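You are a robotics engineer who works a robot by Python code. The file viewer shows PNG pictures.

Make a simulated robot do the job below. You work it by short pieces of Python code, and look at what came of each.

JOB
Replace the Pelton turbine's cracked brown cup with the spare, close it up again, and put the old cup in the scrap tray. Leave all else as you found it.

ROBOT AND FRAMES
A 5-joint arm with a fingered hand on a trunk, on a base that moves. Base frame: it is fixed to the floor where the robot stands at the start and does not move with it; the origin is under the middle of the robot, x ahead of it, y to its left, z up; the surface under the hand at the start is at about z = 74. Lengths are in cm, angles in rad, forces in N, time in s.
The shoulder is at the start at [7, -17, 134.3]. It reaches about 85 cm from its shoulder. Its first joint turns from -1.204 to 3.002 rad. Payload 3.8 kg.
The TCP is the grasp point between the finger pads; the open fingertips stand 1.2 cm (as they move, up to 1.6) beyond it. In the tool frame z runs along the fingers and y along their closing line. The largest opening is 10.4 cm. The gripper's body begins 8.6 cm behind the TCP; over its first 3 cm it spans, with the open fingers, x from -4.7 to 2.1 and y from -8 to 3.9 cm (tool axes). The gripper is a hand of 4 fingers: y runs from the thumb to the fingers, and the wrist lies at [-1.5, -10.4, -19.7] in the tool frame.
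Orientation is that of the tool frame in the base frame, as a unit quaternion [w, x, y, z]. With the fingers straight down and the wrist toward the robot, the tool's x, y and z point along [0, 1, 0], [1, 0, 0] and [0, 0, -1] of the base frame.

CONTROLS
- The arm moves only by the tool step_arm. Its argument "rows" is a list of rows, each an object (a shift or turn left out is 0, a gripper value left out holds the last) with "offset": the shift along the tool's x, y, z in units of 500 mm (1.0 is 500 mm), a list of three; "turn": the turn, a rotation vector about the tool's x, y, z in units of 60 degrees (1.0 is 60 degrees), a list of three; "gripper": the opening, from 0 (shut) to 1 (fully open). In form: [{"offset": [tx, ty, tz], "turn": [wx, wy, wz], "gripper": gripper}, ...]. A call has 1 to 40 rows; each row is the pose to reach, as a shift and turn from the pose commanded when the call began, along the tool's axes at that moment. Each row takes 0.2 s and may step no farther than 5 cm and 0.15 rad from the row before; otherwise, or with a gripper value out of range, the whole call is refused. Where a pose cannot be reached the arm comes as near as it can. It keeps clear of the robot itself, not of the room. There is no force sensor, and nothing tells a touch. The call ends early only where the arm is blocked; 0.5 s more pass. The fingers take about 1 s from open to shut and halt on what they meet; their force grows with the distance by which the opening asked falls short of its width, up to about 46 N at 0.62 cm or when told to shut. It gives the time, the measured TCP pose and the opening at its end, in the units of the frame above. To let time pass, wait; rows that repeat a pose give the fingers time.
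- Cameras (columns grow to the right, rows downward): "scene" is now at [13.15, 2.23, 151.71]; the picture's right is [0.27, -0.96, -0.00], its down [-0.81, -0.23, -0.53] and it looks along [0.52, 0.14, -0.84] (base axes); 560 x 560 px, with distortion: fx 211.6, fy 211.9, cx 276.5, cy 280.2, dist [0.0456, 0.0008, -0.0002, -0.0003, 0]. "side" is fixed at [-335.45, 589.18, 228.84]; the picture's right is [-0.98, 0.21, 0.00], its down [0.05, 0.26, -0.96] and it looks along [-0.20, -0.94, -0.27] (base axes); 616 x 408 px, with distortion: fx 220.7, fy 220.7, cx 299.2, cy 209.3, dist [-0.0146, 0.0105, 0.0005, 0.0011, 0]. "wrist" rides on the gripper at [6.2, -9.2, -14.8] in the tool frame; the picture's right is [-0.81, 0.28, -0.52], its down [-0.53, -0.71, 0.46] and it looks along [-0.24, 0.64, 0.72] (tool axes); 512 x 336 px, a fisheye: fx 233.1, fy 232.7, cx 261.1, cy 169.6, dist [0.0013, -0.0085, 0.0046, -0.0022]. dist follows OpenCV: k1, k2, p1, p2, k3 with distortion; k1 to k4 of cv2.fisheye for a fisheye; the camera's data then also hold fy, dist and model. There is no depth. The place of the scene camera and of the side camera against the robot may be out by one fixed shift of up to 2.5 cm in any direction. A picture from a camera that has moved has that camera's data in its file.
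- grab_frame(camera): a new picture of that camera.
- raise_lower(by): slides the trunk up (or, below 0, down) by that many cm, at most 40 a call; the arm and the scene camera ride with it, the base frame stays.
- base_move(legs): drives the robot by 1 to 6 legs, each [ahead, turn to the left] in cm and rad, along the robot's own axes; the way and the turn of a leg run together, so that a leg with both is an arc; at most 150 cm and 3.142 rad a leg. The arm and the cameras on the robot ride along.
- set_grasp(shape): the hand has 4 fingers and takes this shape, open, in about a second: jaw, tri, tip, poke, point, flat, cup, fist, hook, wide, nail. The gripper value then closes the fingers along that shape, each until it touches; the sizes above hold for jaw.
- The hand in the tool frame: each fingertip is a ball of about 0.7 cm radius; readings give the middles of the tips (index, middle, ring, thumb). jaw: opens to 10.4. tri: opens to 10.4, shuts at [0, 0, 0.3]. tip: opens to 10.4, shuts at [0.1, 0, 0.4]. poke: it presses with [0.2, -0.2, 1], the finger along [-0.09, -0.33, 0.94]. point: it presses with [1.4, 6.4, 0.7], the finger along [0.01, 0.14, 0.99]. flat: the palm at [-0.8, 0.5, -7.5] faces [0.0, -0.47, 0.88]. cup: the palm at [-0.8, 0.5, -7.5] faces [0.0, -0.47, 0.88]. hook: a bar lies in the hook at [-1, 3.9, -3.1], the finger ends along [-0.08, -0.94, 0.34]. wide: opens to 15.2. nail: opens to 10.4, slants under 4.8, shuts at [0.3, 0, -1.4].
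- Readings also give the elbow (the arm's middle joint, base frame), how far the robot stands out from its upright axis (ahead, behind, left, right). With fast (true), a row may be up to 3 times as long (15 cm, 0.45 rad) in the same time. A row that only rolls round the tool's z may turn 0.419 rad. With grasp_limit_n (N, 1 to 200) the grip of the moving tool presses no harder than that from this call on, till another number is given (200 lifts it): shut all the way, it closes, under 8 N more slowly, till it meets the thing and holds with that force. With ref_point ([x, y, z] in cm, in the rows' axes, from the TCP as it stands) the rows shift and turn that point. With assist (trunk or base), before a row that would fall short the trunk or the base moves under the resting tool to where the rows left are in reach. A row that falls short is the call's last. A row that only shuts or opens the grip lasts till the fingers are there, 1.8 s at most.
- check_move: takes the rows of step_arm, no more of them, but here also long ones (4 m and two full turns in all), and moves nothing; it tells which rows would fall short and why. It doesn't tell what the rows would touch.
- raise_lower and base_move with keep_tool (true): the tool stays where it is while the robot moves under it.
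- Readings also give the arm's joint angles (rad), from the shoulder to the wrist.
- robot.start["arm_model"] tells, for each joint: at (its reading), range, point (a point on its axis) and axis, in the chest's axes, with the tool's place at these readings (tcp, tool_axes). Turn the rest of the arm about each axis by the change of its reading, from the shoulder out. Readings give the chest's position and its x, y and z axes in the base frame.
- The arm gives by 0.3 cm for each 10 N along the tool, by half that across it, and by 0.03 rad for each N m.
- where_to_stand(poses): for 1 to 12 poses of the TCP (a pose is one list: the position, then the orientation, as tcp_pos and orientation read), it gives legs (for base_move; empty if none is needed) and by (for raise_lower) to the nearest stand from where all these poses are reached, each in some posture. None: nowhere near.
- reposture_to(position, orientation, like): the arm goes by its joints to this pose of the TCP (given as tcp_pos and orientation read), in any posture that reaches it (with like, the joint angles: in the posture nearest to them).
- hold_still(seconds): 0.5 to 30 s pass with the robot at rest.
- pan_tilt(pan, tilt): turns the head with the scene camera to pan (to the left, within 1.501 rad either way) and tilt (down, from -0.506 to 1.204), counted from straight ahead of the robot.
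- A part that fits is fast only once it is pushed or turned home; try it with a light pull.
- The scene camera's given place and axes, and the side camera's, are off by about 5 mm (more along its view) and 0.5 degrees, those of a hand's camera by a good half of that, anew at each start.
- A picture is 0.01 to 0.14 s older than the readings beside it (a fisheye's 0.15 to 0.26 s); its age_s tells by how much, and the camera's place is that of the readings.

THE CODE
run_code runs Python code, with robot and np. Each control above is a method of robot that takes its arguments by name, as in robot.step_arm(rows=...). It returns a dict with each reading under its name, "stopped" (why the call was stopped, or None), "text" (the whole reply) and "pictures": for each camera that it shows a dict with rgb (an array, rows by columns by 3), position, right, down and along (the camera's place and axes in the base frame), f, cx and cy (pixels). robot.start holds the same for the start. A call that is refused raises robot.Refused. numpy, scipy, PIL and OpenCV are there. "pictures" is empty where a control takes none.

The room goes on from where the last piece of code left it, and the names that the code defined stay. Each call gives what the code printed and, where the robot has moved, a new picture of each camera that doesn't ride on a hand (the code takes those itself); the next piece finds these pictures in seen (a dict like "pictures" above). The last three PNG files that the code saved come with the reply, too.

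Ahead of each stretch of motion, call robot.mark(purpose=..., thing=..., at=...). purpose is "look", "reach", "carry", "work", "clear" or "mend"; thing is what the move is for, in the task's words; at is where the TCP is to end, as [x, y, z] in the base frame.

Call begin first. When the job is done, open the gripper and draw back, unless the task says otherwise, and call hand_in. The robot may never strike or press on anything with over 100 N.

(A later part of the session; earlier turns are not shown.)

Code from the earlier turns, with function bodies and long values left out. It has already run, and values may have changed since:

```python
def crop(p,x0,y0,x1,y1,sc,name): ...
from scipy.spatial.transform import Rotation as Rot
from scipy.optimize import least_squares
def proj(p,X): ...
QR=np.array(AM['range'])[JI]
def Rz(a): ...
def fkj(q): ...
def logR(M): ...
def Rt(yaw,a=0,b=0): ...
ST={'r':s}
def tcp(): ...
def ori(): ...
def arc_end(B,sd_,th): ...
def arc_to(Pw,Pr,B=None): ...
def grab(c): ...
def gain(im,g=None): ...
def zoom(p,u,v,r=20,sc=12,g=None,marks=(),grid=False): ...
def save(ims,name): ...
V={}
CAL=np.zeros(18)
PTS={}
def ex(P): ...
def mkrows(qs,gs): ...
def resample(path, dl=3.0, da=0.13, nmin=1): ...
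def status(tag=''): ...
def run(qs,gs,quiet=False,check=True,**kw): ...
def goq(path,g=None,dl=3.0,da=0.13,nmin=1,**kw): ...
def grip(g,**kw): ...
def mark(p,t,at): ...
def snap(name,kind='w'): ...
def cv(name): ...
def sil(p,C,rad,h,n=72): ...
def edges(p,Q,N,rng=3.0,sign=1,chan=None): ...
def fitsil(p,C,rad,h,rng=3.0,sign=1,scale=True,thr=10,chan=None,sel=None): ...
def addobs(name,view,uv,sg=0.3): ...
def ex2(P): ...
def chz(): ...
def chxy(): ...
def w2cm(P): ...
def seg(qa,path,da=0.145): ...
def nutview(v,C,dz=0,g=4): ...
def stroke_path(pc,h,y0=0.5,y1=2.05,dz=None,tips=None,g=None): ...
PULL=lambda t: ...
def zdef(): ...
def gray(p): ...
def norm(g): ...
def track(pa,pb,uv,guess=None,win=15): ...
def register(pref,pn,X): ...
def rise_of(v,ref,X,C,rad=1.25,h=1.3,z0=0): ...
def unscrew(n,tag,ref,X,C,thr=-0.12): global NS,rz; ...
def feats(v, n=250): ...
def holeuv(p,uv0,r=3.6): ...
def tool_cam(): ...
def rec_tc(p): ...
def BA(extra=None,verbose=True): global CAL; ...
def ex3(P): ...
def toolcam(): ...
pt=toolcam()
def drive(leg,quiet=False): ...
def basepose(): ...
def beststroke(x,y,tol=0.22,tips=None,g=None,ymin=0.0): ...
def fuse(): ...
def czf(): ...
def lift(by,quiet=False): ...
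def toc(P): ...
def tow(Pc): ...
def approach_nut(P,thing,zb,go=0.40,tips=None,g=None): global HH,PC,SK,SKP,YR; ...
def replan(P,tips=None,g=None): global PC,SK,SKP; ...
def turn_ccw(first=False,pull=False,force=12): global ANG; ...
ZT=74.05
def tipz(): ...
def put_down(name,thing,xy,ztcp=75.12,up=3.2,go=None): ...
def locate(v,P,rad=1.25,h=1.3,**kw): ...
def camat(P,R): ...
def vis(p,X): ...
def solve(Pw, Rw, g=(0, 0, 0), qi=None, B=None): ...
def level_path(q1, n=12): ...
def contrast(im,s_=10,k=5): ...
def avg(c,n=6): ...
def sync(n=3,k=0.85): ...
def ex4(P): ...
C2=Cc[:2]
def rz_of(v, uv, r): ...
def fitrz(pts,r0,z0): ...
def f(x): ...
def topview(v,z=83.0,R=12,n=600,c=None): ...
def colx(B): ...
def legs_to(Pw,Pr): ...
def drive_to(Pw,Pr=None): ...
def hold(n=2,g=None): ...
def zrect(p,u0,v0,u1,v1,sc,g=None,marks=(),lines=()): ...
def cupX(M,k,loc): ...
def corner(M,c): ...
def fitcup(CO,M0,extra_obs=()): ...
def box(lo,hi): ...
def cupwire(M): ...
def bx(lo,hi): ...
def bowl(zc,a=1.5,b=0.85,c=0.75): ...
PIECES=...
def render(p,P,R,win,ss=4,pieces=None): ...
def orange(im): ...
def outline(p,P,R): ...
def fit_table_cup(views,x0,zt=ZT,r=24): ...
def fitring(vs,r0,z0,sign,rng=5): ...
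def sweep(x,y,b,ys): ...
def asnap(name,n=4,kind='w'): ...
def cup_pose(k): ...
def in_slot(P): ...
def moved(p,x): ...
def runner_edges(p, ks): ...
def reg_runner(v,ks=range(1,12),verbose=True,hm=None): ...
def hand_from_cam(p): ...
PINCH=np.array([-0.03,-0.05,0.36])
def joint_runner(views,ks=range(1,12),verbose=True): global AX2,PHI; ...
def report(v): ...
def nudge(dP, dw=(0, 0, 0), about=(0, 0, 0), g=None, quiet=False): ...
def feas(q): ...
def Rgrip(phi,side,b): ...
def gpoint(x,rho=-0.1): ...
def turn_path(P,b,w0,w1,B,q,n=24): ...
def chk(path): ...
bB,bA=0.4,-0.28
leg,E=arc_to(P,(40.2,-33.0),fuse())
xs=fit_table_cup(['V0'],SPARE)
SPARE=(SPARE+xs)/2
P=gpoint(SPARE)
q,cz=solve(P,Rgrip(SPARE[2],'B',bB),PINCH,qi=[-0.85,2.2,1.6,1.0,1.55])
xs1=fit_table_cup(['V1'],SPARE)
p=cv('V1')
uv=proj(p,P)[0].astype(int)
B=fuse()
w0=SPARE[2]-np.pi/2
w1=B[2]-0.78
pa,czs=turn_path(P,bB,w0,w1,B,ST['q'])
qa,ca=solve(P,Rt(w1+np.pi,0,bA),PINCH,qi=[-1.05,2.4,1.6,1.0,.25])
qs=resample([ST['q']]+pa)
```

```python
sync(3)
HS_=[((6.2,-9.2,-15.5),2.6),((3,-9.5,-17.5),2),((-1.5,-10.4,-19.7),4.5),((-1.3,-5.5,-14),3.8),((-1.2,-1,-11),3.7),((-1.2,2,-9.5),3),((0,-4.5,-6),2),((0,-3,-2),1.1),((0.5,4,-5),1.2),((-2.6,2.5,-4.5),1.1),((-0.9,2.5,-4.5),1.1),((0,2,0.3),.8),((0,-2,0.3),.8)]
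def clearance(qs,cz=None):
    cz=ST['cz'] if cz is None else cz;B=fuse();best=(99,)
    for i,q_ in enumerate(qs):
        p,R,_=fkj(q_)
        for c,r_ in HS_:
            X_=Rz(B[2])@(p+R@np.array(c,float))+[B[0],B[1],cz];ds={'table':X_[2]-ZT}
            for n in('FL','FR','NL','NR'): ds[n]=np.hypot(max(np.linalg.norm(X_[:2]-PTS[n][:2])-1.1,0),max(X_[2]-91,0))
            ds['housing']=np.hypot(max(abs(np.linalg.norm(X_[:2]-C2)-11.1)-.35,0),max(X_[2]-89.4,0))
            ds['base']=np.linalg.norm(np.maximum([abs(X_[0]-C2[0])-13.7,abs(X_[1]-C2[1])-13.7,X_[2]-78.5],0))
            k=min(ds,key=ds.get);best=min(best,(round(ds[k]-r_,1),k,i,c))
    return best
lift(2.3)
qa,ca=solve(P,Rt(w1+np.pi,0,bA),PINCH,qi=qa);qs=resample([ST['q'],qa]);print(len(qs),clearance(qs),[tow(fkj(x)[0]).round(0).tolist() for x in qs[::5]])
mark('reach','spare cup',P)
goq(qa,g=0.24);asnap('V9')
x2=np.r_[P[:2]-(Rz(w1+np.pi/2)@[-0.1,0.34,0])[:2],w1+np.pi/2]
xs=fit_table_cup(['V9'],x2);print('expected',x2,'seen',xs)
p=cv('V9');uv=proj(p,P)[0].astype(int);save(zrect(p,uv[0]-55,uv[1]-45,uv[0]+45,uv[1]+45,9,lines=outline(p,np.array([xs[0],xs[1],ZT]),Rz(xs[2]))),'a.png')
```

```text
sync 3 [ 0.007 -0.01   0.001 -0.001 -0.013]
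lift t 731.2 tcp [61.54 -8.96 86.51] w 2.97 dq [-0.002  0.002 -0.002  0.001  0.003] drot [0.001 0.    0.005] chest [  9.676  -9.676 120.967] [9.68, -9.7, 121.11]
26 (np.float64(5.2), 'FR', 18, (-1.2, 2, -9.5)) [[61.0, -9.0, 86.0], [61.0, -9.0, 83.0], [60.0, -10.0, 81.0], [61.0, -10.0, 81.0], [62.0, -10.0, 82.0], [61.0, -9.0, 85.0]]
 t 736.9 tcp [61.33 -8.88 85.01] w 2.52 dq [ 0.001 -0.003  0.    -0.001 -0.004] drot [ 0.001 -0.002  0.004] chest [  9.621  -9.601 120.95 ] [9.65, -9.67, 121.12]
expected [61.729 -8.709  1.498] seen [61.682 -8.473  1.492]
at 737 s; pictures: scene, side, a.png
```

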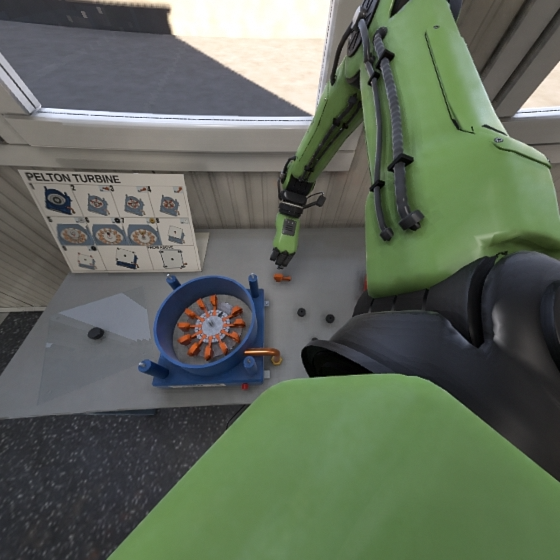

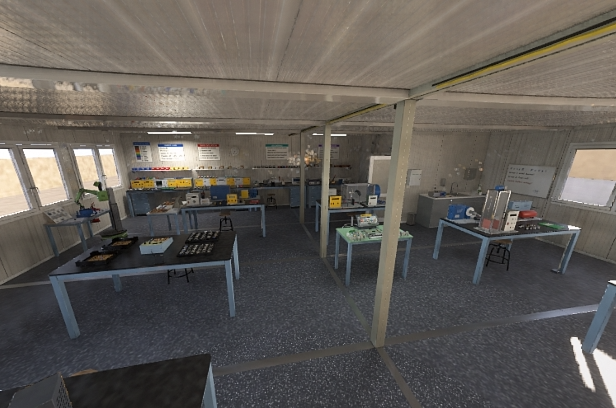

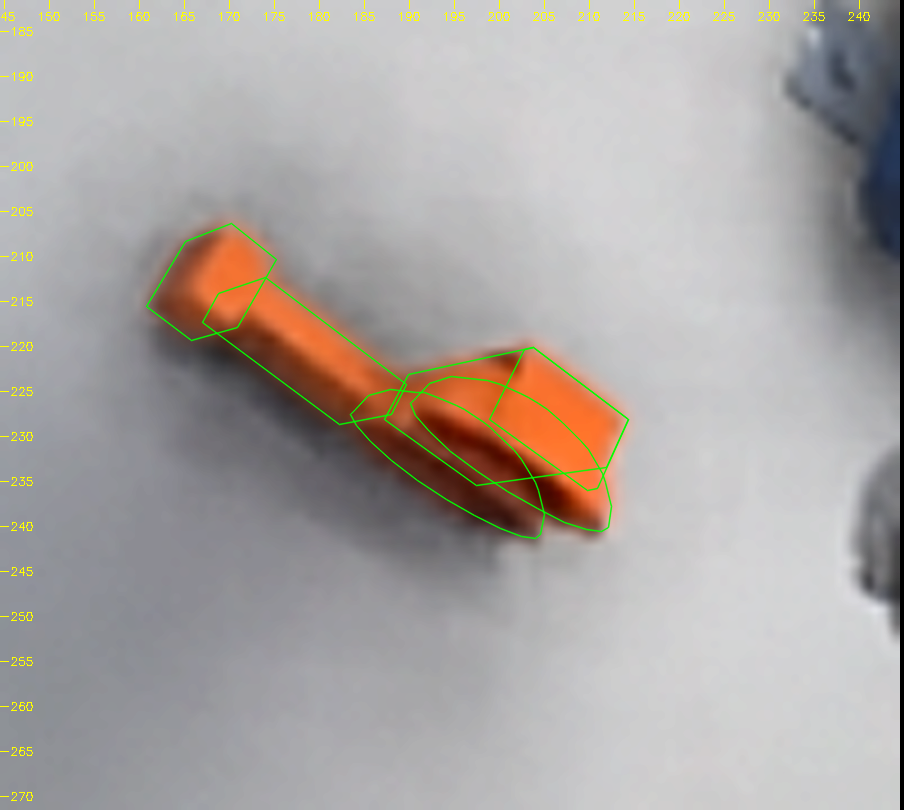

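```python
import inspect
status()
p=asnap('SP0',4); print(tcp(), logR(ori()@Rgrip(xs[2],'A',bA).T))
x1=fit_table_cup(['SP0'],xs);print(x1, gpoint(x1), tcp()+ori()@PINCH, tow(fkj(ST['q'])[0]+fkj(ST['q'])[1]@PINCH))
pc=cv('SP0');uv=proj(pc,[x1[0],x1[1],ZT+1.5])[0];print(uv)
save([gain(pc['rgb'],1.5)],'a.png')
im=zoom(pc,uv[0],uv[1],40,9,g=1.8,marks=[(np.vstack([np.linspace(l[0][i],l[0][i+1],8) for i in range(len(l[0])-1)]),(0,255,0)) for l in outline(pc,np.array([x1[0],x1[1],ZT]),Rz(x1[2]))])
save([im,zoom(pc,uv[0],uv[1],40,9,g=1.8)],'b.png')
s=grab('scene');save([s['rgb']],'c.png')
print(PIECES)
```

```text
14, -0.22 ,  0.309],
       [-0.882, -0.22 ,  0.143],
       [-0.464, -0.22 ,  0.037],
       [-0.   , -0.22 ,  0.   ],
       [ 0.464, -0.22 ,  0.037],
       [ 0.882, -0.22 ,  0.143],
       [ 1.214, -0.22 ,  0.309],
       [ 1.427, -0.22 ,  0.518],
       [ 1.427,  0.043,  0.75 ],
       [ 1.357,  0.043,  0.97 ],
       [ 1.154,  0.043,  1.169],
       [ 0.839,  0.043,  1.327],
       [ 0.441,  0.043,  1.428],
       [ 0.   ,  0.043,  1.463],
       [-0.441,  0.043,  1.428],
       [-0.839,  0.043,  1.327],
       [-1.154,  0.043,  1.169],
       [-1.357,  0.043,  0.97 ],
       [-1.427,  0.043,  0.75 ],
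       [-1.357,  0.043,  0.53 ],
       [-1.154,  0.043,  0.331],
       [-0.839,  0.043,  0.173],
       [-0.441,  0.043,  0.072],
       [-0.   ,  0.043,  0.037],
       [ 0.441,  0.043,  0.072],
       [ 0.839,  0.043,  0.173],
       [ 1.154,  0.043,  0.331],
       [ 1.357,  0.043,  0.53 ],
       [ 1.214,  0.28 ,  0.75 ],
       [ 1.154,  0.28 ,  0.938],
       [ 0.982,  0.28 ,  1.107],
       [ 0.713,  0.28 ,  1.241],
       [ 0.375,  0.28 ,  1.327],
       [ 0.   ,  0.28 ,  1.357],
       [-0.375,  0.28 ,  1.327],
       [-0.713,  0.28 ,  1.241],
       [-0.982,  0.28 ,  1.107],
       [-1.154,  0.28 ,  0.938],
       [-1.214,  0.28 ,  0.75 ],
       [-1.154,  0.28 ,  0.562],
       [-0.982,  0.28 ,  0.393],
       [-0.713,  0.28 ,  0.259],
       [-0.375,  0.28 ,  0.173],
       [-0.   ,  0.28 ,  0.143],
       [ 0.375,  0.28 ,  0.173],
       [ 0.713,  0.28 ,  0.259],
       [ 0.982,  0.28 ,  0.393],
       [ 1.154,  0.28 ,  0.562],
       [ 0.882,  0.468,  0.75 ],
       [ 0.839,  0.468,  0.886],
       [ 0.713,  0.468,  1.009],
       [ 0.518,  0.468,  1.107],
       [ 0.272,  0.468,  1.169],
       [ 0.   ,  0.468,  1.191],
       [-0.272,  0.468,  1.169],
       [-0.518,  0.468,  1.107],
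       [-0.713,  0.468,  1.009],
       [-0.839,  0.468,  0.886],
       [-0.882,  0.468,  0.75 ],
       [-0.839,  0.468,  0.614],
       [-0.713,  0.468,  0.491],
       [-0.518,  0.468,  0.393],
       [-0.272,  0.468,  0.331],
       [-0.   ,  0.468,  0.309],
       [ 0.272,  0.468,  0.331],
       [ 0.518,  0.468,  0.393],
       [ 0.713,  0.468,  0.491],
       [ 0.839,  0.468,  0.614],
       [ 0.464,  0.588,  0.75 ],
       [ 0.441,  0.588,  0.822],
       [ 0.375,  0.588,  0.886],
       [ 0.272,  0.588,  0.938],
       [ 0.143,  0.588,  0.97 ],
       [ 0.   ,  0.588,  0.982],
       [-0.143,  0.588,  0.97 ],
       [-0.272,  0.588,  0.938],
       [-0.375,  0.588,  0.886],
       [-0.441,  0.588,  0.822],
       [-0.464,  0.588,  0.75 ],
       [-0.441,  0.588,  0.678],
       [-0.375,  0.588,  0.614],
       [-0.272,  0.588,  0.562],
       [-0.143,  0.588,  0.53 ],
       [-0.   ,  0.588,  0.518],
       [ 0.143,  0.588,  0.53 ],
       [ 0.272,  0.588,  0.562],
       [ 0.375,  0.588,  0.614],
       [ 0.441,  0.588,  0.678],
       [ 0.   ,  0.63 ,  0.75 ],
       [ 0.   ,  0.63 ,  0.75 ],
       [ 0.   ,  0.63 ,  0.75 ],
       [ 0.   ,  0.63 ,  0.75 ],
       [ 0.   ,  0.63 ,  0.75 ],
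       [ 0.   ,  0.63 ,  0.75 ],
       [-0.   ,  0.63 ,  0.75 ],
       [-0.   ,  0.63 ,  0.75 ],
       [-0.   ,  0.63 ,  0.75 ],
       [-0.   ,  0.63 ,  0.75 ],
       [-0.   ,  0.63 ,  0.75 ],
       [-0.   ,  0.63 ,  0.75 ],
       [-0.   ,  0.63 ,  0.75 ],
       [-0.   ,  0.63 ,  0.75 ],
       [-0.   ,  0.63 ,  0.75 ],
       [-0.   ,  0.63 ,  0.75 ],
       [ 0.   ,  0.63 ,  0.75 ],
       [ 0.   ,  0.63 ,  0.75 ],
       [ 0.   ,  0.63 ,  0.75 ],
       [ 0.   ,  0.63 ,  0.75 ]]), array([[ 1.5  , -0.22 ,  2.25 ],
       [ 1.427, -0.22 ,  2.482],
       [ 1.214, -0.22 ,  2.691],
       [ 0.882, -0.22 ,  2.857],
       [ 0.464, -0.22 ,  2.963],
       [ 0.   , -0.22 ,  3.   ],
       [-0.464, -0.22 ,  2.963],
       [-0.882, -0.22 ,  2.857],
       [-1.214, -0.22 ,  2.691],
       [-1.427, -0.22 ,  2.482],
       [-1.5  , -0.22 ,  2.25 ],
       [-1.427, -0.22 ,  2.018],
       [-1.214, -0.22 ,  1.809],
       [-0.882, -0.22 ,  1.643],
       [-0.464, -0.22 ,  1.537],
       [-0.   , -0.22 ,  1.5  ],
       [ 0.464, -0.22 ,  1.537],
       [ 0.882, -0.22 ,  1.643],
       [ 1.214, -0.22 ,  1.809],
       [ 1.427, -0.22 ,  2.018],
       [ 1.427,  0.043,  2.25 ],
       [ 1.357,  0.043,  2.47 ],
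       [ 1.154,  0.043,  2.669],
       [ 0.839,  0.043,  2.827],
       [ 0.441,  0.043,  2.928],
       [ 0.   ,  0.043,  2.963],
       [-0.441,  0.043,  2.928],
       [-0.839,  0.043,  2.827],
       [-1.154,  0.043,  2.669],
       [-1.357,  0.043,  2.47 ],
       [-1.427,  0.043,  2.25 ],
       [-1.357,  0.043,  2.03 ],
       [-1.154,  0.043,  1.831],
       [-0.839,  0.043,  1.673],
       [-0.441,  0.043,  1.572],
       [-0.   ,  0.043,  1.537],
       [ 0.441,  0.043,  1.572],
       [ 0.839,  0.043,  1.673],
       [ 1.154,  0.043,  1.831],
       [ 1.357,  0.043,  2.03 ],
       [ 1.214,  0.28 ,  2.25 ],
       [ 1.154,  0.28 ,  2.438],
       [ 0.982,  0.28 ,  2.607],
       [ 0.713,  0.28 ,  2.741],
       [ 0.375,  0.28 ,  2.827],
       [ 0.   ,  0.28 ,  2.857],
       [-0.375,  0.28 ,  2.827],
       [-0.713,  0.28 ,  2.741],
       [-0.982,  0.28 ,  2.607],
       [-1.154,  0.28 ,  2.438],
       [-1.214,  0.28 ,  2.25 ],
       [-1.154,  0.28 ,  2.062],
       [-0.982,  0.28 ,  1.893],
       [-0.713,  0.28 ,  1.759],
       [-0.375,  0.28 ,  1.673],
       [-0.   ,  0.28 ,  1.643],
       [ 0.375,  0.28 ,  1.673],
       [ 0.713,  0.28 ,  1.759],
       [ 0.982,  0.28 ,  1.893],
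       [ 1.154,  0.28 ,  2.062],
       [ 0.882,  0.468,  2.25 ],
       [ 0.839,  0.468,  2.386],
       [ 0.713,  0.468,  2.509],
       [ 0.518,  0.468,  2.607],
       [ 0.272,  0.468,  2.669],
       [ 0.   ,  0.468,  2.691],
       [-0.272,  0.468,  2.669],
       [-0.518,  0.468,  2.607],
       [-0.713,  0.468,  2.509],
       [-0.839,  0.468,  2.386],
       [-0.882,  0.468,  2.25 ],
       [-0.839,  0.468,  2.114],
       [-0.713,  0.468,  1.991],
       [-0.518,  0.468,  1.893],
       [-0.272,  0.468,  1.831],
       [-0.   ,  0.468,  1.809],
       [ 0.272,  0.468,  1.831],
       [ 0.518,  0.468,  1.893],
       [ 0.713,  0.468,  1.991],
       [ 0.839,  0.468,  2.114],
       [ 0.464,  0.588,  2.25 ],
       [ 0.441,  0.588,  2.322],
       [ 0.375,  0.588,  2.386],
       [ 0.272,  0.588,  2.438],
       [ 0.143,  0.588,  2.47 ],
       [ 0.   ,  0.588,  2.482],
       [-0.143,  0.588,  2.47 ],
       [-0.272,  0.588,  2.438],
       [-0.375,  0.588,  2.386],
       [-0.441,  0.588,  2.322],
       [-0.464,  0.588,  2.25 ],
       [-0.441,  0.588,  2.178],
       [-0.375,  0.588,  2.114],
       [-0.272,  0.588,  2.062],
       [-0.143,  0.588,  2.03 ],
       [-0.   ,  0.588,  2.018],
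       [ 0.143,  0.588,  2.03 ],
       [ 0.272,  0.588,  2.062],
       [ 0.375,  0.588,  2.114],
       [ 0.441,  0.588,  2.178],
       [ 0.   ,  0.63 ,  2.25 ],
       [ 0.   ,  0.63 ,  2.25 ],
       [ 0.   ,  0.63 ,  2.25 ],
       [ 0.   ,  0.63 ,  2.25 ],
       [ 0.   ,  0.63 ,  2.25 ],
       [ 0.   ,  0.63 ,  2.25 ],
       [-0.   ,  0.63 ,  2.25 ],
       [-0.   ,  0.63 ,  2.25 ],
       [-0.   ,  0.63 ,  2.25 ],
       [-0.   ,  0.63 ,  2.25 ],
       [-0.   ,  0.63 ,  2.25 ],
       [-0.   ,  0.63 ,  2.25 ],
       [-0.   ,  0.63 ,  2.25 ],
       [-0.   ,  0.63 ,  2.25 ],
       [-0.   ,  0.63 ,  2.25 ],
       [-0.   ,  0.63 ,  2.25 ],
       [ 0.   ,  0.63 ,  2.25 ],
       [ 0.   ,  0.63 ,  2.25 ],
       [ 0.   ,  0.63 ,  2.25 ],
       [ 0.   ,  0.63 ,  2.25 ]]), array([[-3.52, -0.22,  0.  ],
       [-3.52, -0.22,  1.35],
       [-3.52,  0.22,  0.  ],
       [-3.52,  0.22,  1.35],
       [-1.3 , -0.22,  0.  ],
       [-1.3 , -0.22,  1.35],
       [-1.3 ,  0.22,  0.  ],
       [-1.3 ,  0.22,  1.35]]), array([[-4.22, -0.5 ,  0.  ],
       [-4.22, -0.5 ,  1.35],
       [-4.22,  0.5 ,  0.  ],
       [-4.22,  0.5 ,  1.35],
       [-3.52, -0.5 ,  0.  ],
       [-3.52, -0.5 ,  1.35],
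       [-3.52,  0.5 ,  0.  ],
       [-3.52,  0.5 ,  1.35]])]
at 737 s; pictures: a.png, b.png, c.png
```

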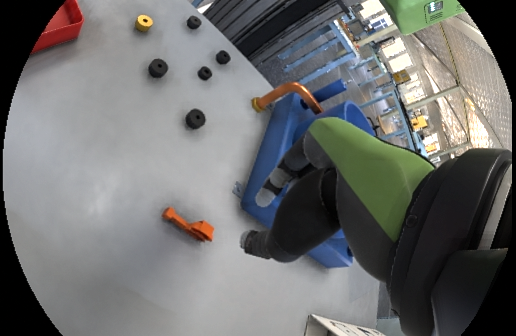

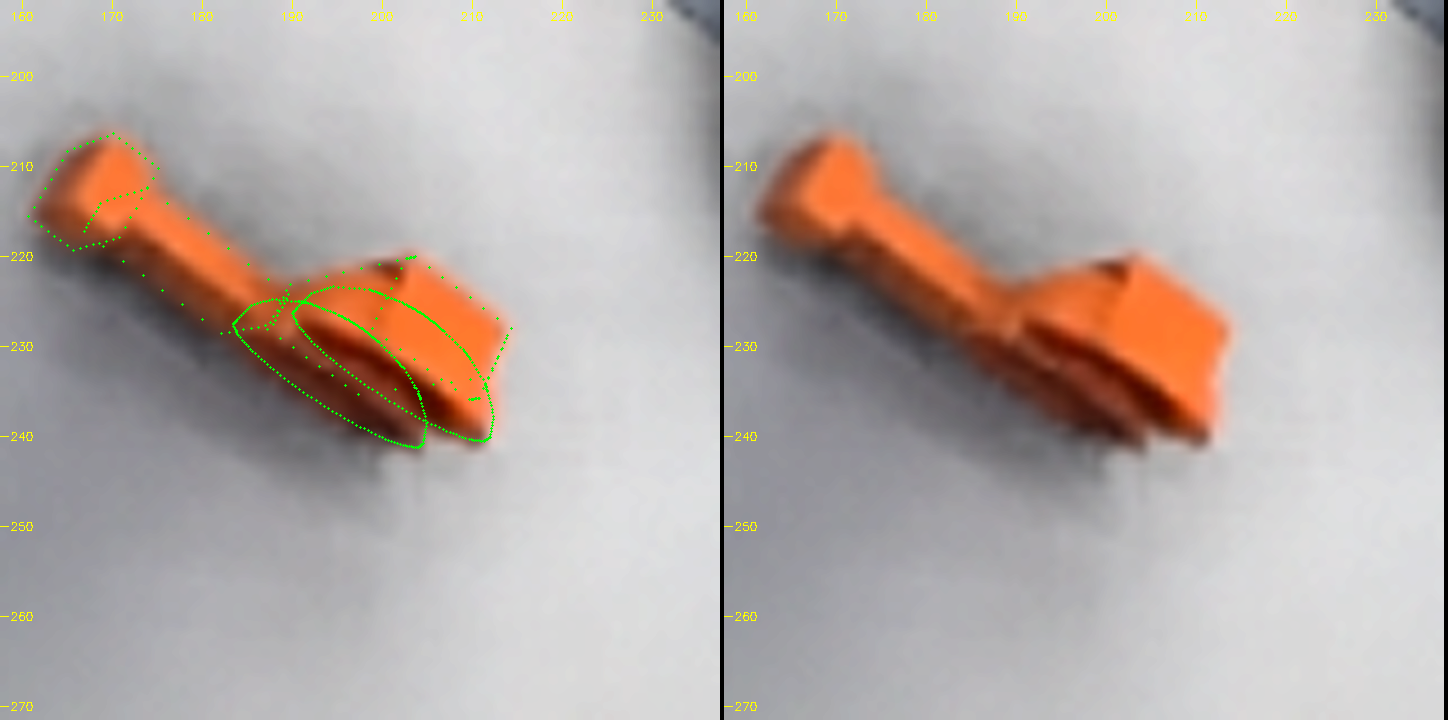

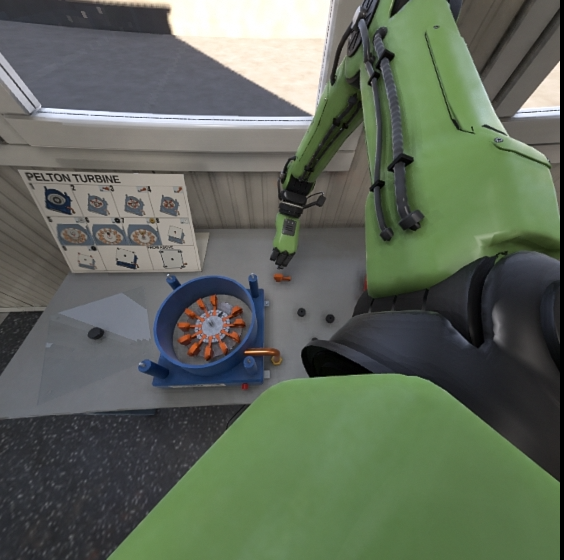

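```python
status()
print(tcp(), logR(ori()@Rgrip(xs[2],'A',bA).T))
print(x1, gpoint(x1), tcp()+ori()@PINCH, tow(fkj(ST['q'])[0]+fkj(ST['q'])[1]@PINCH))
Ph,Rh=hand_from_cam(cv('SP0'));print(Ph+Rh@PINCH)
print(QR, ST['r']['fingertips'])
print(CAL)
print([k for k in V])
```

```text
t 736.9 tcp [61.33 -8.88 85.01] w 2.52 dq [ 0.001 -0.003  0.    -0.001 -0.004] drot [ 0.001 -0.002  0.004] chest [  9.621  -9.601 120.95 ] [9.65, -9.67, 121.12]
[61.33 -8.88 85.01] [ 0.001 -0.002  0.01 ]
[61.683 -8.484  1.494] [61.336 -8.558 76.35 ] [61.389 -8.755 84.673] [61.383 -8.784 84.745]
[61.484 -8.75  84.82 ]
[[-1.152  2.967]
 [-0.401  2.566]
 [ 0.035  2.513]
 [-2.007  2.007]
 [-3.002  3.002]] [[-0.02, 1.96, 0.38], [-0.92, -0.43, -4.77], [-2.41, -0.74, -5.47], [0.05, -2.13, 0.24]]
[-0.002  0.001 -0.002  0.011 -0.213 -0.098 -0.002  0.007 -0.003 -0.084  0.061  0.343  0.097  0.06  -1.262 -0.127  0.784 -1.262]
['S0', 'S1', 'W0', 'W1', 'W2', 'S2', 'W3', 'W4', 'W5', 'W6', 'W7', 'W8', 'W9', 'W10', 'N3a', 'N4b', 'N4a', 'N5b', 'N5a', 'N6b', 'N6a', 'N7b', 'N7a', 'N8b', 'N8a', 'N9b', 'N9a', 'N10b', 'N10a', 'N11b', 'N11a', 'N12b', 'N12a', 'N13b', 'N13a', 'N14b', 'N14a', 'N15b', 'N15c', 'N15d', 'C1', 'C2', 'C3', 'C4', 'C5', 'R1', 'R2', 'R3', 'FR_up', 'FR_d1', 'FR_d2', 'FR_d3', 'NR1', 'NR2', 'NR3', 'NR_up', 'NR_d1', 'NR_d2', 'NR_d3', 'NL1', 'NL2', 'NL3', 'NL_up', 'NL_d1', 'NL_d2', 'NL_d3', 'K1', 'K2', 'K3', 'K3s', 'K4', 'K4s', 'K5', 'K5s', 'K6', 'K7', 'K8', 'K8s', 'K9', 'K9s', 'B1', 'B2', 'B2s', 'B3', 'B3s', 'B4', 'BR_d1', 'BR_d2', 'BR_d3', 'O1', 'O2', 'O3', 'O4', 'O5', 'CO_d1', 'CO_d2', 'CO_d3', 'D1', 'D2', 'D3', 'D4', 'D5', 'D5s', 'D6s', 'DI_d1', 'DI_d2', 'DI_d3', 'DI_d3s', 'U0', 'U1', 'U1s', 'U2', 'U3', 'U3s', 'U4', 'U5', 'U6', 'U7', 'U7s', 'T1', 'T1s', 'T2', 'T3', 'V0', 'V1', 'V2', 'V3', 'V4', 'V5',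 'V6', 'V7', 'V8', 'V8s', 'V9', 'SP0']
at 737 s; pictures: none, as the robot has not moved
```

```python
q1,dz=nudge([-0.08,0.17],about=PINCH);print(q1-ST['q'])
mark('reach','spare cup',[61.25,-8.7,76.7])
goq(q1)
zp=tow(fkj(ST['q'])[0]+fkj(ST['q'])[1]@PINCH);print(zp)
lift(76.35-zp[2])
p=asnap('SP1',4)
x2=fit_table_cup(['SP1'],x1,r=34);print(x2,gpoint(x2),tcp()+ori()@PINCH)
pc=cv('SP1');Ph,Rh=hand_from_cam(pc);print(Ph+Rh@PINCH)
uv=proj(pc,[x1[0],x1[1],ZT+1.5])[0]
def dots(L,n=8): return [(np.vstack([np.linspace(l[0][i],l[0][i+1],n) for i in range(len(l[0])-1)]),(0,255,0)) for l in L]
save([zoom(pc,uv[0]-8,uv[1],45,8,g=1.8,marks=dots(outline(pc,np.array([x1[0],x1[1],ZT]),Rz(x1[2])))),zoom(pc,uv[0]-8,uv[1],45,8,g=1.8)],'b.png')
```

```text
nudge dz 0.16
[ 0.005  0.003  0.006 -0.002  0.004]
 t 737.5 tcp [61.32 -8.83 85.17] w 2.52 dq [ 0.001 -0.004  0.001 -0.002 -0.001] drot [ 0.002 -0.003 -0.001] chest [  9.691  -9.721 120.955] [9.64, -9.69, 121.12]
[61.309 -8.628 84.901]
lift t 739.1 tcp [61.21 -8.65 76.77] w 2.52 dq [ 0.001 -0.002  0.002 -0.007 -0.001] drot [ 0.001 -0.004 -0.001] chest [  9.581  -9.541 112.555] [9.5, -9.71, 112.54]
[61.653 -8.557  1.495] [61.306 -8.631 76.35 ] [61.271 -8.525 76.433]
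[61.414 -8.532 76.592]
at 739 s; pictures: scene, side, b.png
```

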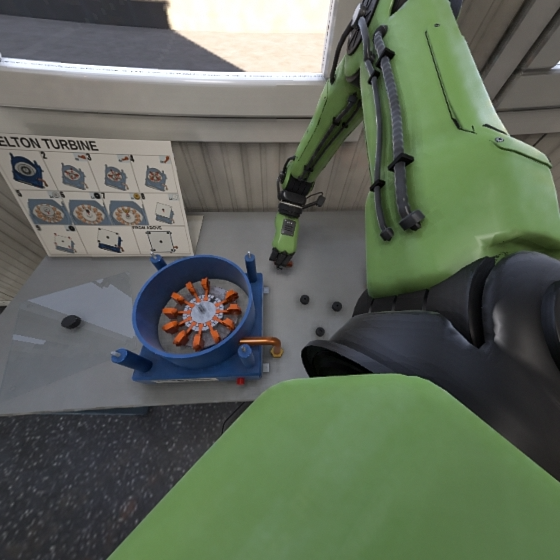

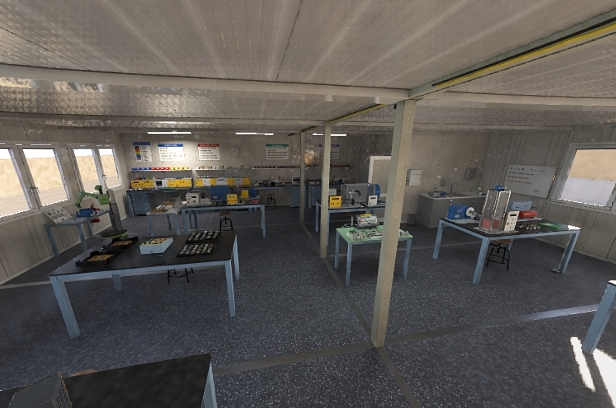

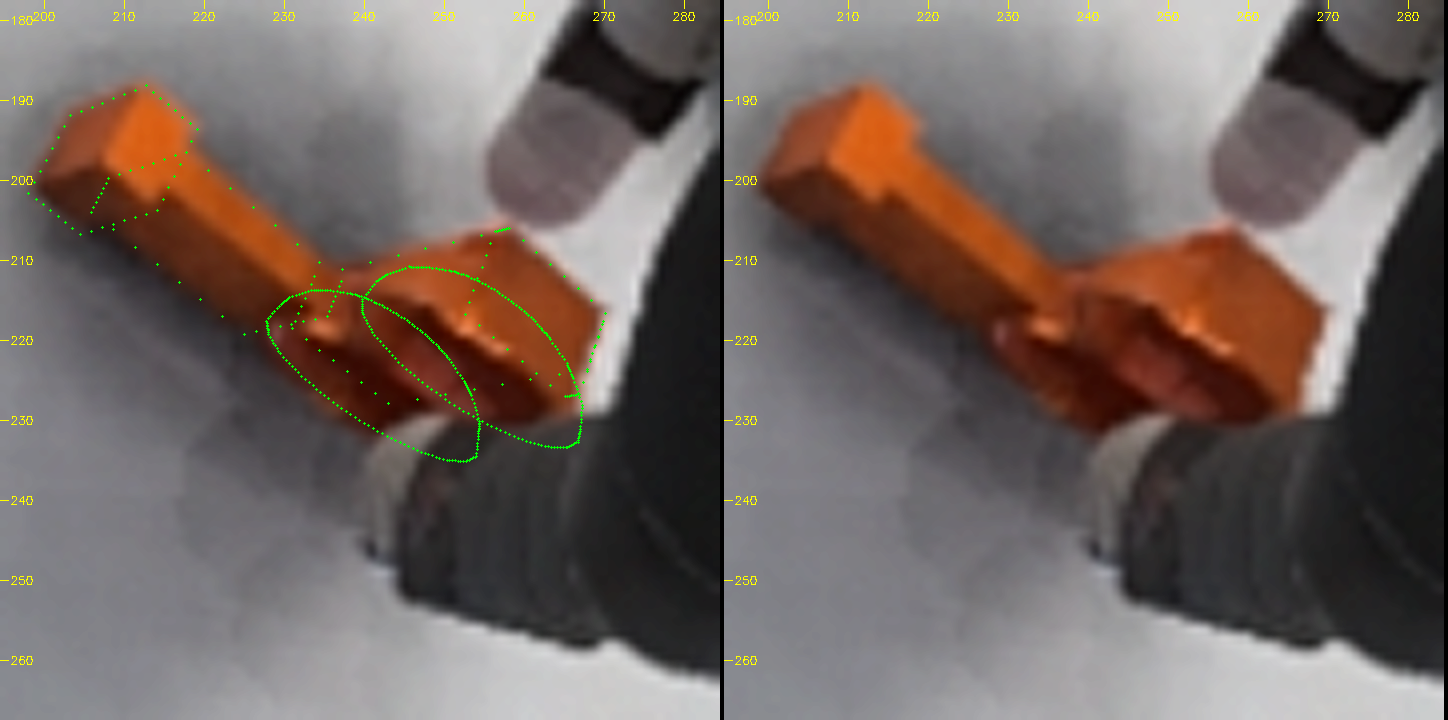

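```python
run([ST['q']]*3,[0]*3,check=False,grasp_limit_n=14)
p=asnap('SP2',4);print(ST['r']['fingertips'])
pc=cv('SP2')
save([zoom(pc,240,215,45,8,g=1.8,marks=dots(outline(pc,np.array([x2[0],x2[1],ZT]),Rz(x2[2])))),zoom(cv('U4'),240,215,45,8,g=1.8)],'b.png')
```

```text
t 741.0 tcp [61.09 -8.68 76.77] w 0.78 dq [-0.001 -0.002  0.004 -0.007 -0.001] drot [ 0.001 -0.004 -0.001] chest [  9.461  -9.571 112.555] [9.55, -9.71, 112.54]
[[0.18, 0.87, 0.42], [-0.93, -0.29, -5.65], [-2.48, -0.6, -6.41], [-0.09, -1.17, 0.26]]
at 741 s; pictures: scene, side, b.png
```

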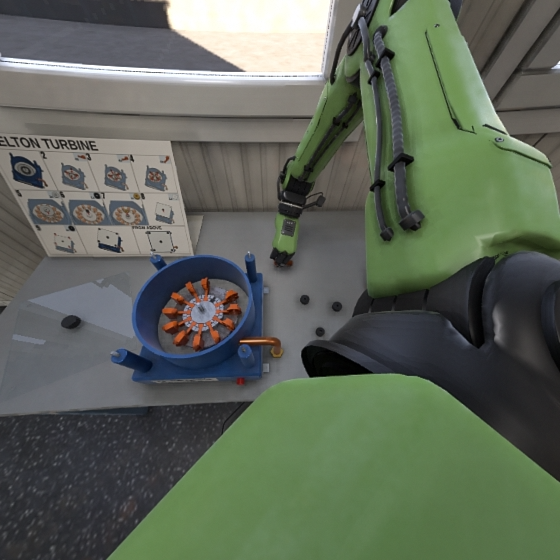

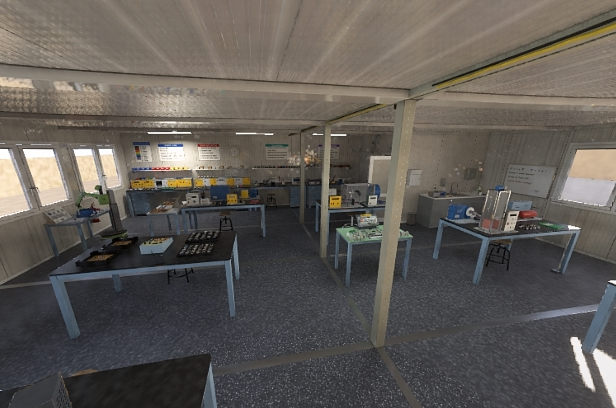

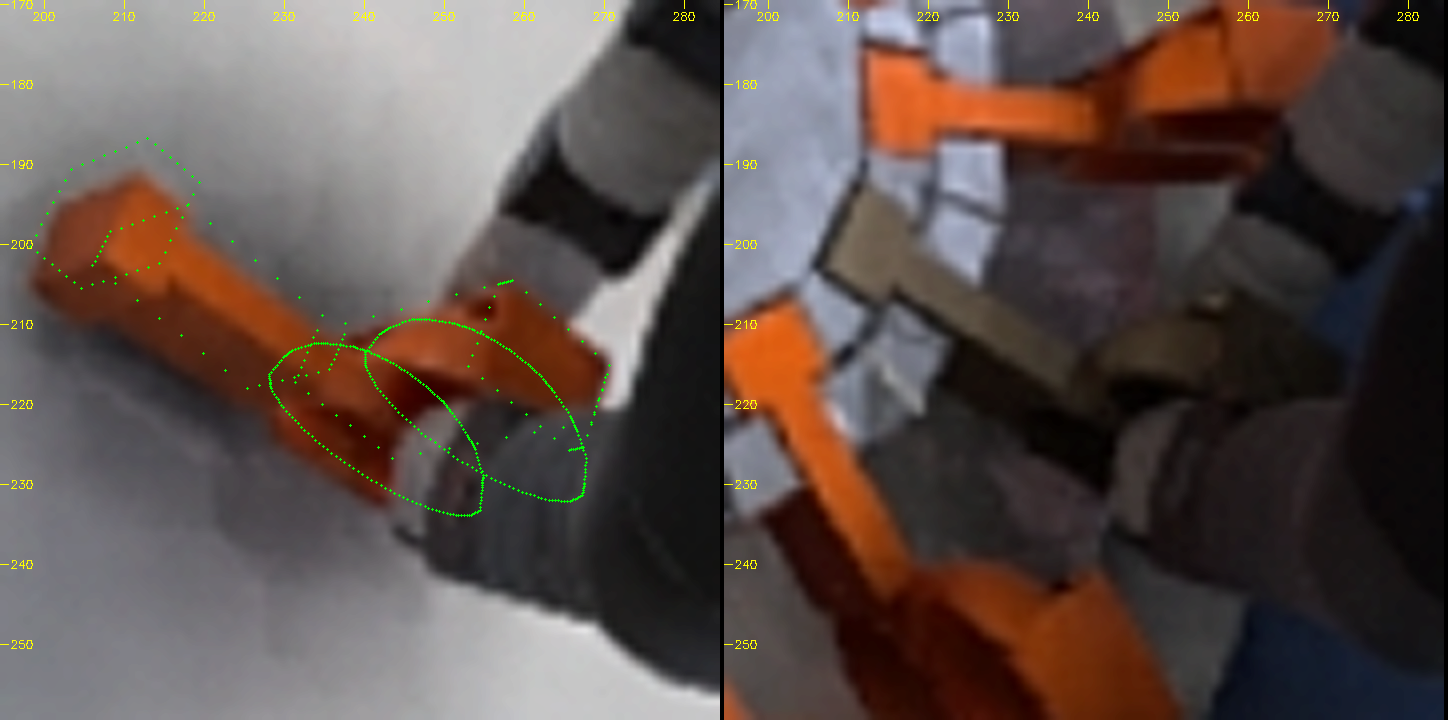

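```python
mark('carry','spare cup',[48.6,6.2,84.3])
lift(18.5)
p=asnap('SP3',6);print(ST['r']['fingertips'],ST['r']['gripper_width'])
s=asnap('SP3s',4,'s')
save([zoom(cv('SP2'),240,215,45,8,g=1.8),zoom(cv('SP3'),240,215,45,8,g=1.8)],'b.png')
uv=proj(cv('SP3s'),tcp())[0];save([zoom(cv('SP3s'),uv[0],uv[1],25,14,g=1.8),gain(p['rgb'],1.5)],'a.png')
```

```text
lift t 743.7 tcp [61.22 -8.72 95.01] w 0.65 dq [ 0.005 -0.004  0.001  0.005  0.003] drot [0.003 0.003 0.   ] chest [  9.591  -9.61  130.795] [9.62, -9.66, 130.9]
[[0.18, 0.87, 0.42], [-0.81, -0.2, -5.88], [-2.46, -0.51, -6.58], [0.11, -1.21, 0.31]] 0.65
at 744 s; pictures: scene, side, b.png, a.png
```

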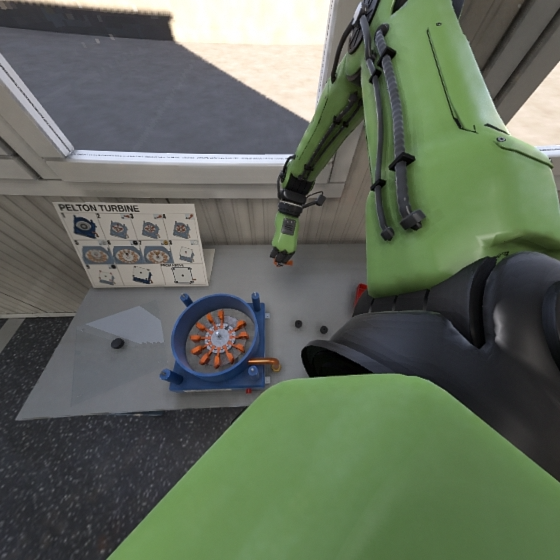

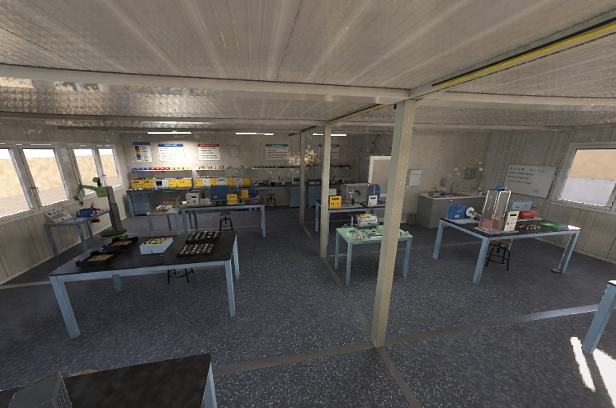

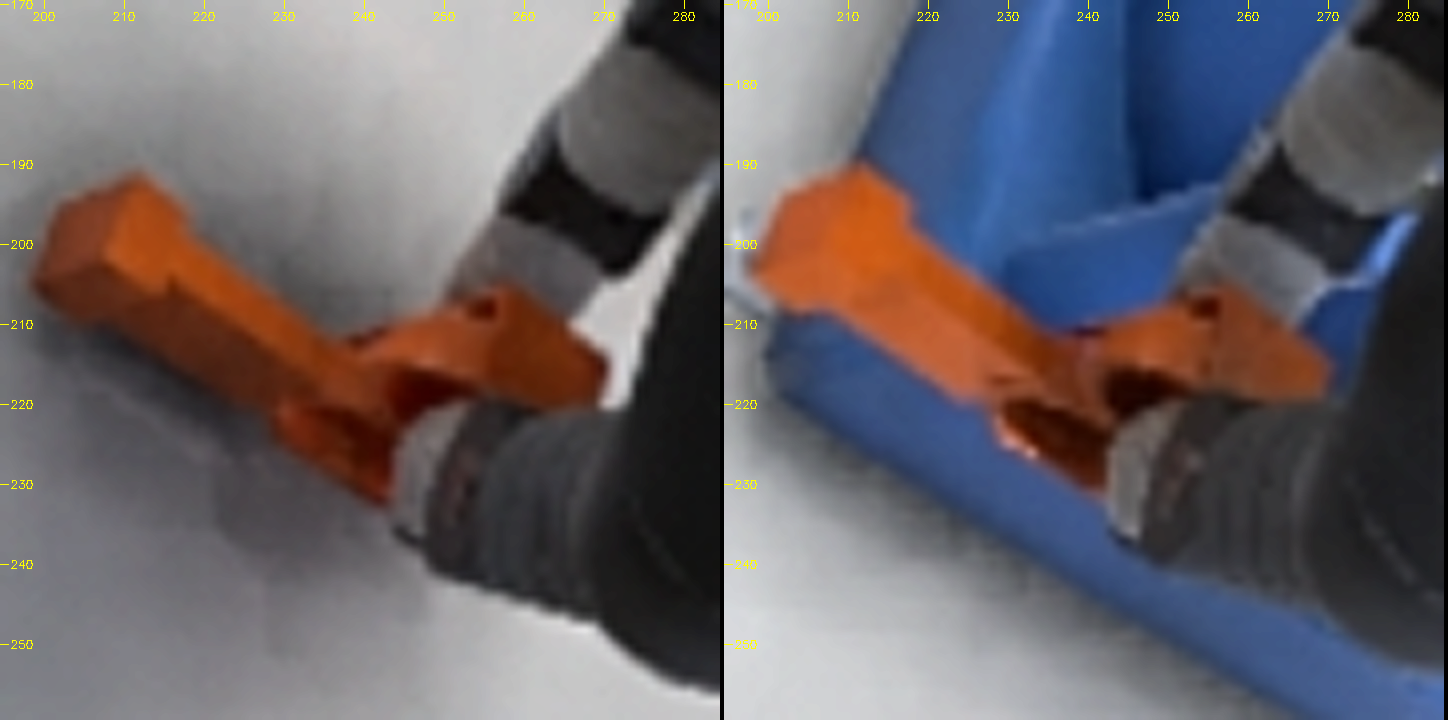

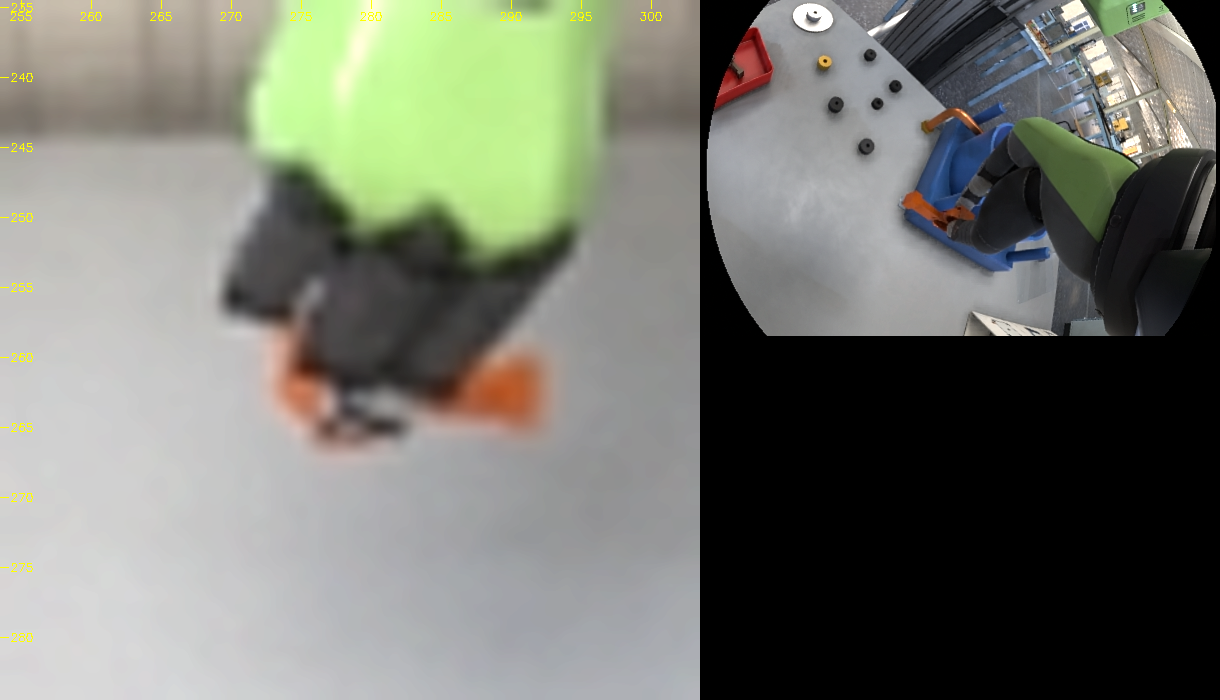

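```python
print(PIECES[0])
def cup_edges(m):
    Ti,To,Tw,sw,hs,ri,ro,tf,tb,zt=[m[k] for k in('Ti','To','Tw','sw','hs','ri','ro','tf','tb','zt')]
    E=[((Ti,Tw,0.15),(Ti,Tw,hs-.15),'s'),((Ti,-Tw+.12,0),(Ti,Tw-.12,0),'s'),((Ti+.12,-Tw,0),(To-.12,-Tw,0),'s'),((Ti+.12,Tw,hs),(To-.12,Tw,hs),'s'),
       ((To,sw+.08,hs),(To,Tw-.1,hs),'s'),((To+.4,sw,hs),(-1.9,sw,hs),'s'),((To+.3,-sw,0),(-1.9,-sw,0),'s'),
       ((Ti,-Tw+.12,hs),(Ti,Tw-.12,hs),'i'),((Ti+.1,-Tw,hs),(To-.1,-Tw,hs),'i'),((To+.3,-sw,hs),(-1.9,-sw,hs),'i'),
       ((ri+.2,tb,zt),(ro-.15,tb,zt),'s'),((ro,tb-.35,zt),(ro,tb-.12,zt),'s')]
    X=[];T=[];K=[]
    for i,(a,b,k) in enumerate(E):
        a=np.array(a,float);b=np.array(b,float);n=max(2,int(np.linalg.norm(b-a)/0.22)+1) if 0 else [5,4,3,3,2,7,7,4,3,7,6,2][i]
        for t in np.linspace(0,1,n): X.append(a+(b-a)*t);T.append((b-a)/np.linalg.norm(b-a));K.append(k)
    return np.array(X),np.array(T),np.array(K)
CUPM=dict(Ti=-4.22,To=-3.52,Tw=.5,sw=.22,hs=1.35,ri=-.78,ro=.78,tf=-.22,tb=.91,zt=3.0)
def wcam(v):
    # calibrated wrist camera in the tool frame with this view's picture
    p=dict(pt);p['rgb']=V[v][0]['rgb'];return p
print({k:(v if k!='rgb' else 0) for k,v in pt.items()})
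pc=cv('SP1');Ph,Rh=hand_from_cam(pc)
Pc0=Rh.T@(np.array([x2[0],x2[1],ZT])-Ph);Rc0=Rh.T@Rz(x2[2]);print(Pc0,Rc0)
X,T,K=cup_edges(CUPM)
ims=[]
for v in('SP1','SP2','SP3'):
    p=wcam(v);Q=proj(p,Pc0+X@Rc0.T);ims.append(zoom(p,236,210,40,6,g=1.8,marks=[(Q,(0,255,0))]))
save(ims,'b.png')
```

```text
[[-0.78  0.2   0.  ]
 [-0.78  0.2   3.  ]
 [-0.78  0.9   0.  ]
 [-0.78  0.9   3.  ]
 [ 0.78  0.2   0.  ]
 [ 0.78  0.2   3.  ]
 [ 0.78  0.9   0.  ]
 [ 0.78  0.9   3.  ]]
{'position': array([  6.352,  -9.084, -14.979]), 'right': array([-0.809,  0.277, -0.519]), 'down': array([-0.535, -0.713,  0.453]), 'along': array([-0.244,  0.644,  0.725]), 'f': 233.1, 'cx': 261.1, 'cy': 169.6, 'fy': 232.7, 'dist': array([ 0.001, -0.009,  0.005, -0.002]), 'model': 'fisheye', 'age_s': 0.188, 'rgb': 0}
[ 0.687 -0.287  2.799] [[-0.96  -0.002 -0.279]
 [-0.002  1.    -0.001]
 [ 0.279 -0.001 -0.96 ]]
at 744 s; pictures: b.png
```

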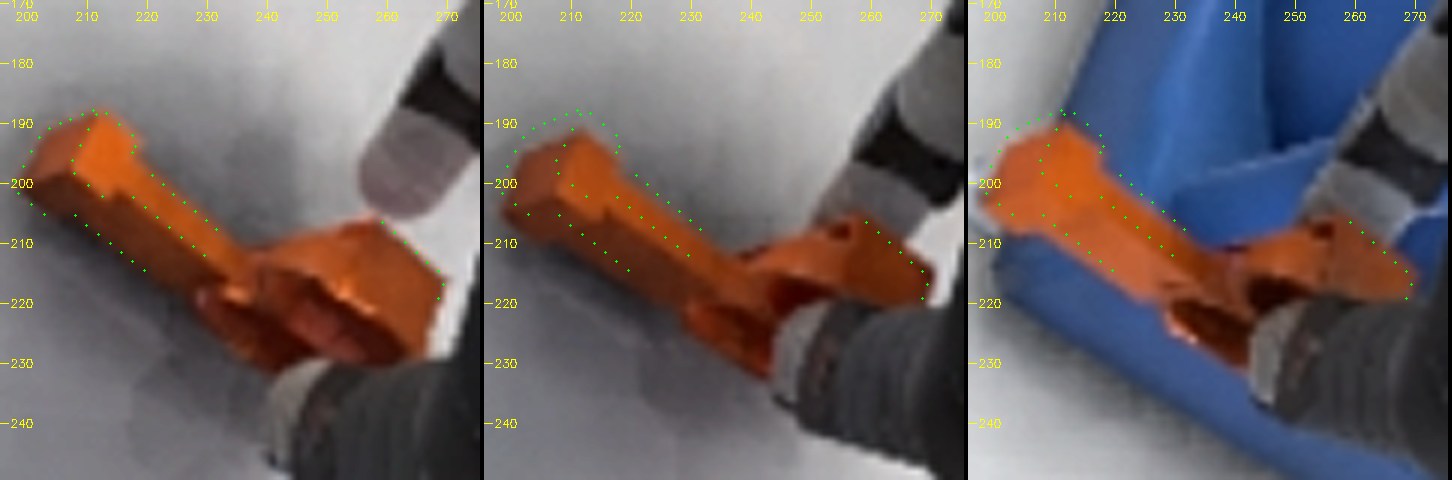

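```python
PV=np.array([-0.1,0.34,2.3])
def cup_pose(x,P0,R0):
    R=R0@Rot.from_rotvec(x[:3]).as_matrix();return P0+R0@(PV+x[3:6])-R@PV,R
def meas(p,P,R,m,rng):
    X,T,K=cup_edges(m);Q=proj(p,P+X@R.T);D=proj(p,P+(X+.05*T)@R.T)-Q;D/=np.linalg.norm(D,axis=1)[:,None];N=np.c_[-D[:,1],D[:,0]]
    off,st=edges(p,Q,N,rng,sign=0);ok=(st>np.where(K=='s',14,9))&(np.abs(off)<rng-.05);return Q+off[:,None]*N,N,ok,st
def fit_hand(v,P0,R0,m,x=None,sd=(.1,.1,.1,.15,.15,.15),verbose=True,rngs=(2,1.25,1.0,1.0),excl=None):
    p=wcam(v);x=np.zeros(6) if x is None else np.array(x,float);X,T,K=cup_edges(m)
    for rng in rngs:
        Tg,N,ok,st=meas(p,*cup_pose(x,P0,R0),m,rng)
        if excl is not None: ok&=~excl
        def f(x):
            P,R=cup_pose(x,P0,R0);return np.r_[((proj(p,P+X@R.T)-Tg)*N).sum(1)[ok]/.35,x/np.array(sd)]
        r=least_squares(f,x,loss='soft_l1');x=r.x
    s=np.sqrt(np.diag(np.linalg.inv(r.jac.T@r.jac)))
    if verbose: print(v,x,'sd',s,ok.sum(),'rms',np.sqrt(np.mean((r.fun[:ok.sum()]*.35)**2)).round(2))
    return x,Tg,ok
# model from table views
keys=['Ti','To','Tw','sw','hs','ro','tb','zt'];vs=['SP0','SP1','V9'];x=np.r_[[CUPM[k] for k in keys],np.tile(x2,len(vs))];x0=x.copy()
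for rng in(1.5,1.25,1.0):
    m=dict(CUPM,**dict(zip(keys,x)));D=[]
    for i,v in enumerate(vs):
        y=x[8+3*i:11+3*i];D.append(meas(cv(v),np.array([y[0],y[1],ZT]),Rz(y[2]),m,rng))
    def f(x):
        m=dict(CUPM,**dict(zip(keys,x)));X,T,K=cup_edges(m);r=[(x[:8]-x0[:8])/.1]
        for i,v in enumerate(vs):
            y=x[8+3*i:11+3*i];Tg,N,ok,st=D[i];r.append(((proj(cv(v),np.array([y[0],y[1],ZT])+X@Rz(y[2]).T)-Tg)*N).sum(1)[ok]/.35)
        return np.concatenate(r)
    r=least_squares(f,x,loss='soft_l1');x=r.x
print(dict(zip(keys,x.round(3))),x[8:],np.sqrt(np.mean(r.fun[8:]**2))*.35)
CUP2=dict(CUPM,**dict(zip(keys,x)));y=x[11:14]
Pc0=Rh.T@(np.array([y[0],y[1],ZT])-Ph);Rc0=Rh.T@Rz(y[2])
ims=[];XH={}
for v,xi in(('SP1',None),('SP2',[0,0,.07,0,0,0]),('SP3',[0,0,.05,0,0,0])):
    xh,Tg,ok=fit_hand(v,Pc0,Rc0,CUP2,xi);XH[v]=xh;P,R=cup_pose(xh,Pc0,Rc0);X,T,K=cup_edges(CUP2)
    ims.append(zoom(wcam(v),236,210,40,6,g=1.8,marks=[(proj(wcam(v),P+X@R.T),(0,255,0)),(Tg[ok],(255,255,255))]))
save(ims,'b.png')
```

```text
{'Ti': np.float64(-4.214), 'To': np.float64(-3.484), 'Tw': np.float64(0.493), 'sw': np.float64(0.256), 'hs': np.float64(1.282), 'ro': np.float64(0.737), 'tb': np.float64(0.832), 'zt': np.float64(3.027)} [61.621 -8.49   1.511 61.617 -8.505  1.494 61.621 -8.488  1.51 ] 0.18901906564459375
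SP1 [ 0.007  0.005  0.004 -0.015 -0.023  0.034] sd [0.017 0.014 0.011 0.028 0.046 0.061] 44 rms 0.15
SP2 [-0.058 -0.01   0.079 -0.008  0.02   0.132] sd [0.019 0.014 0.012 0.028 0.042 0.057] 43 rms 0.21
SP3 [-0.059 -0.01   0.053 -0.063 -0.003  0.137] sd [0.013 0.021 0.016 0.031 0.045 0.062] 42 rms 0.21
at 744 s; pictures: b.png
```

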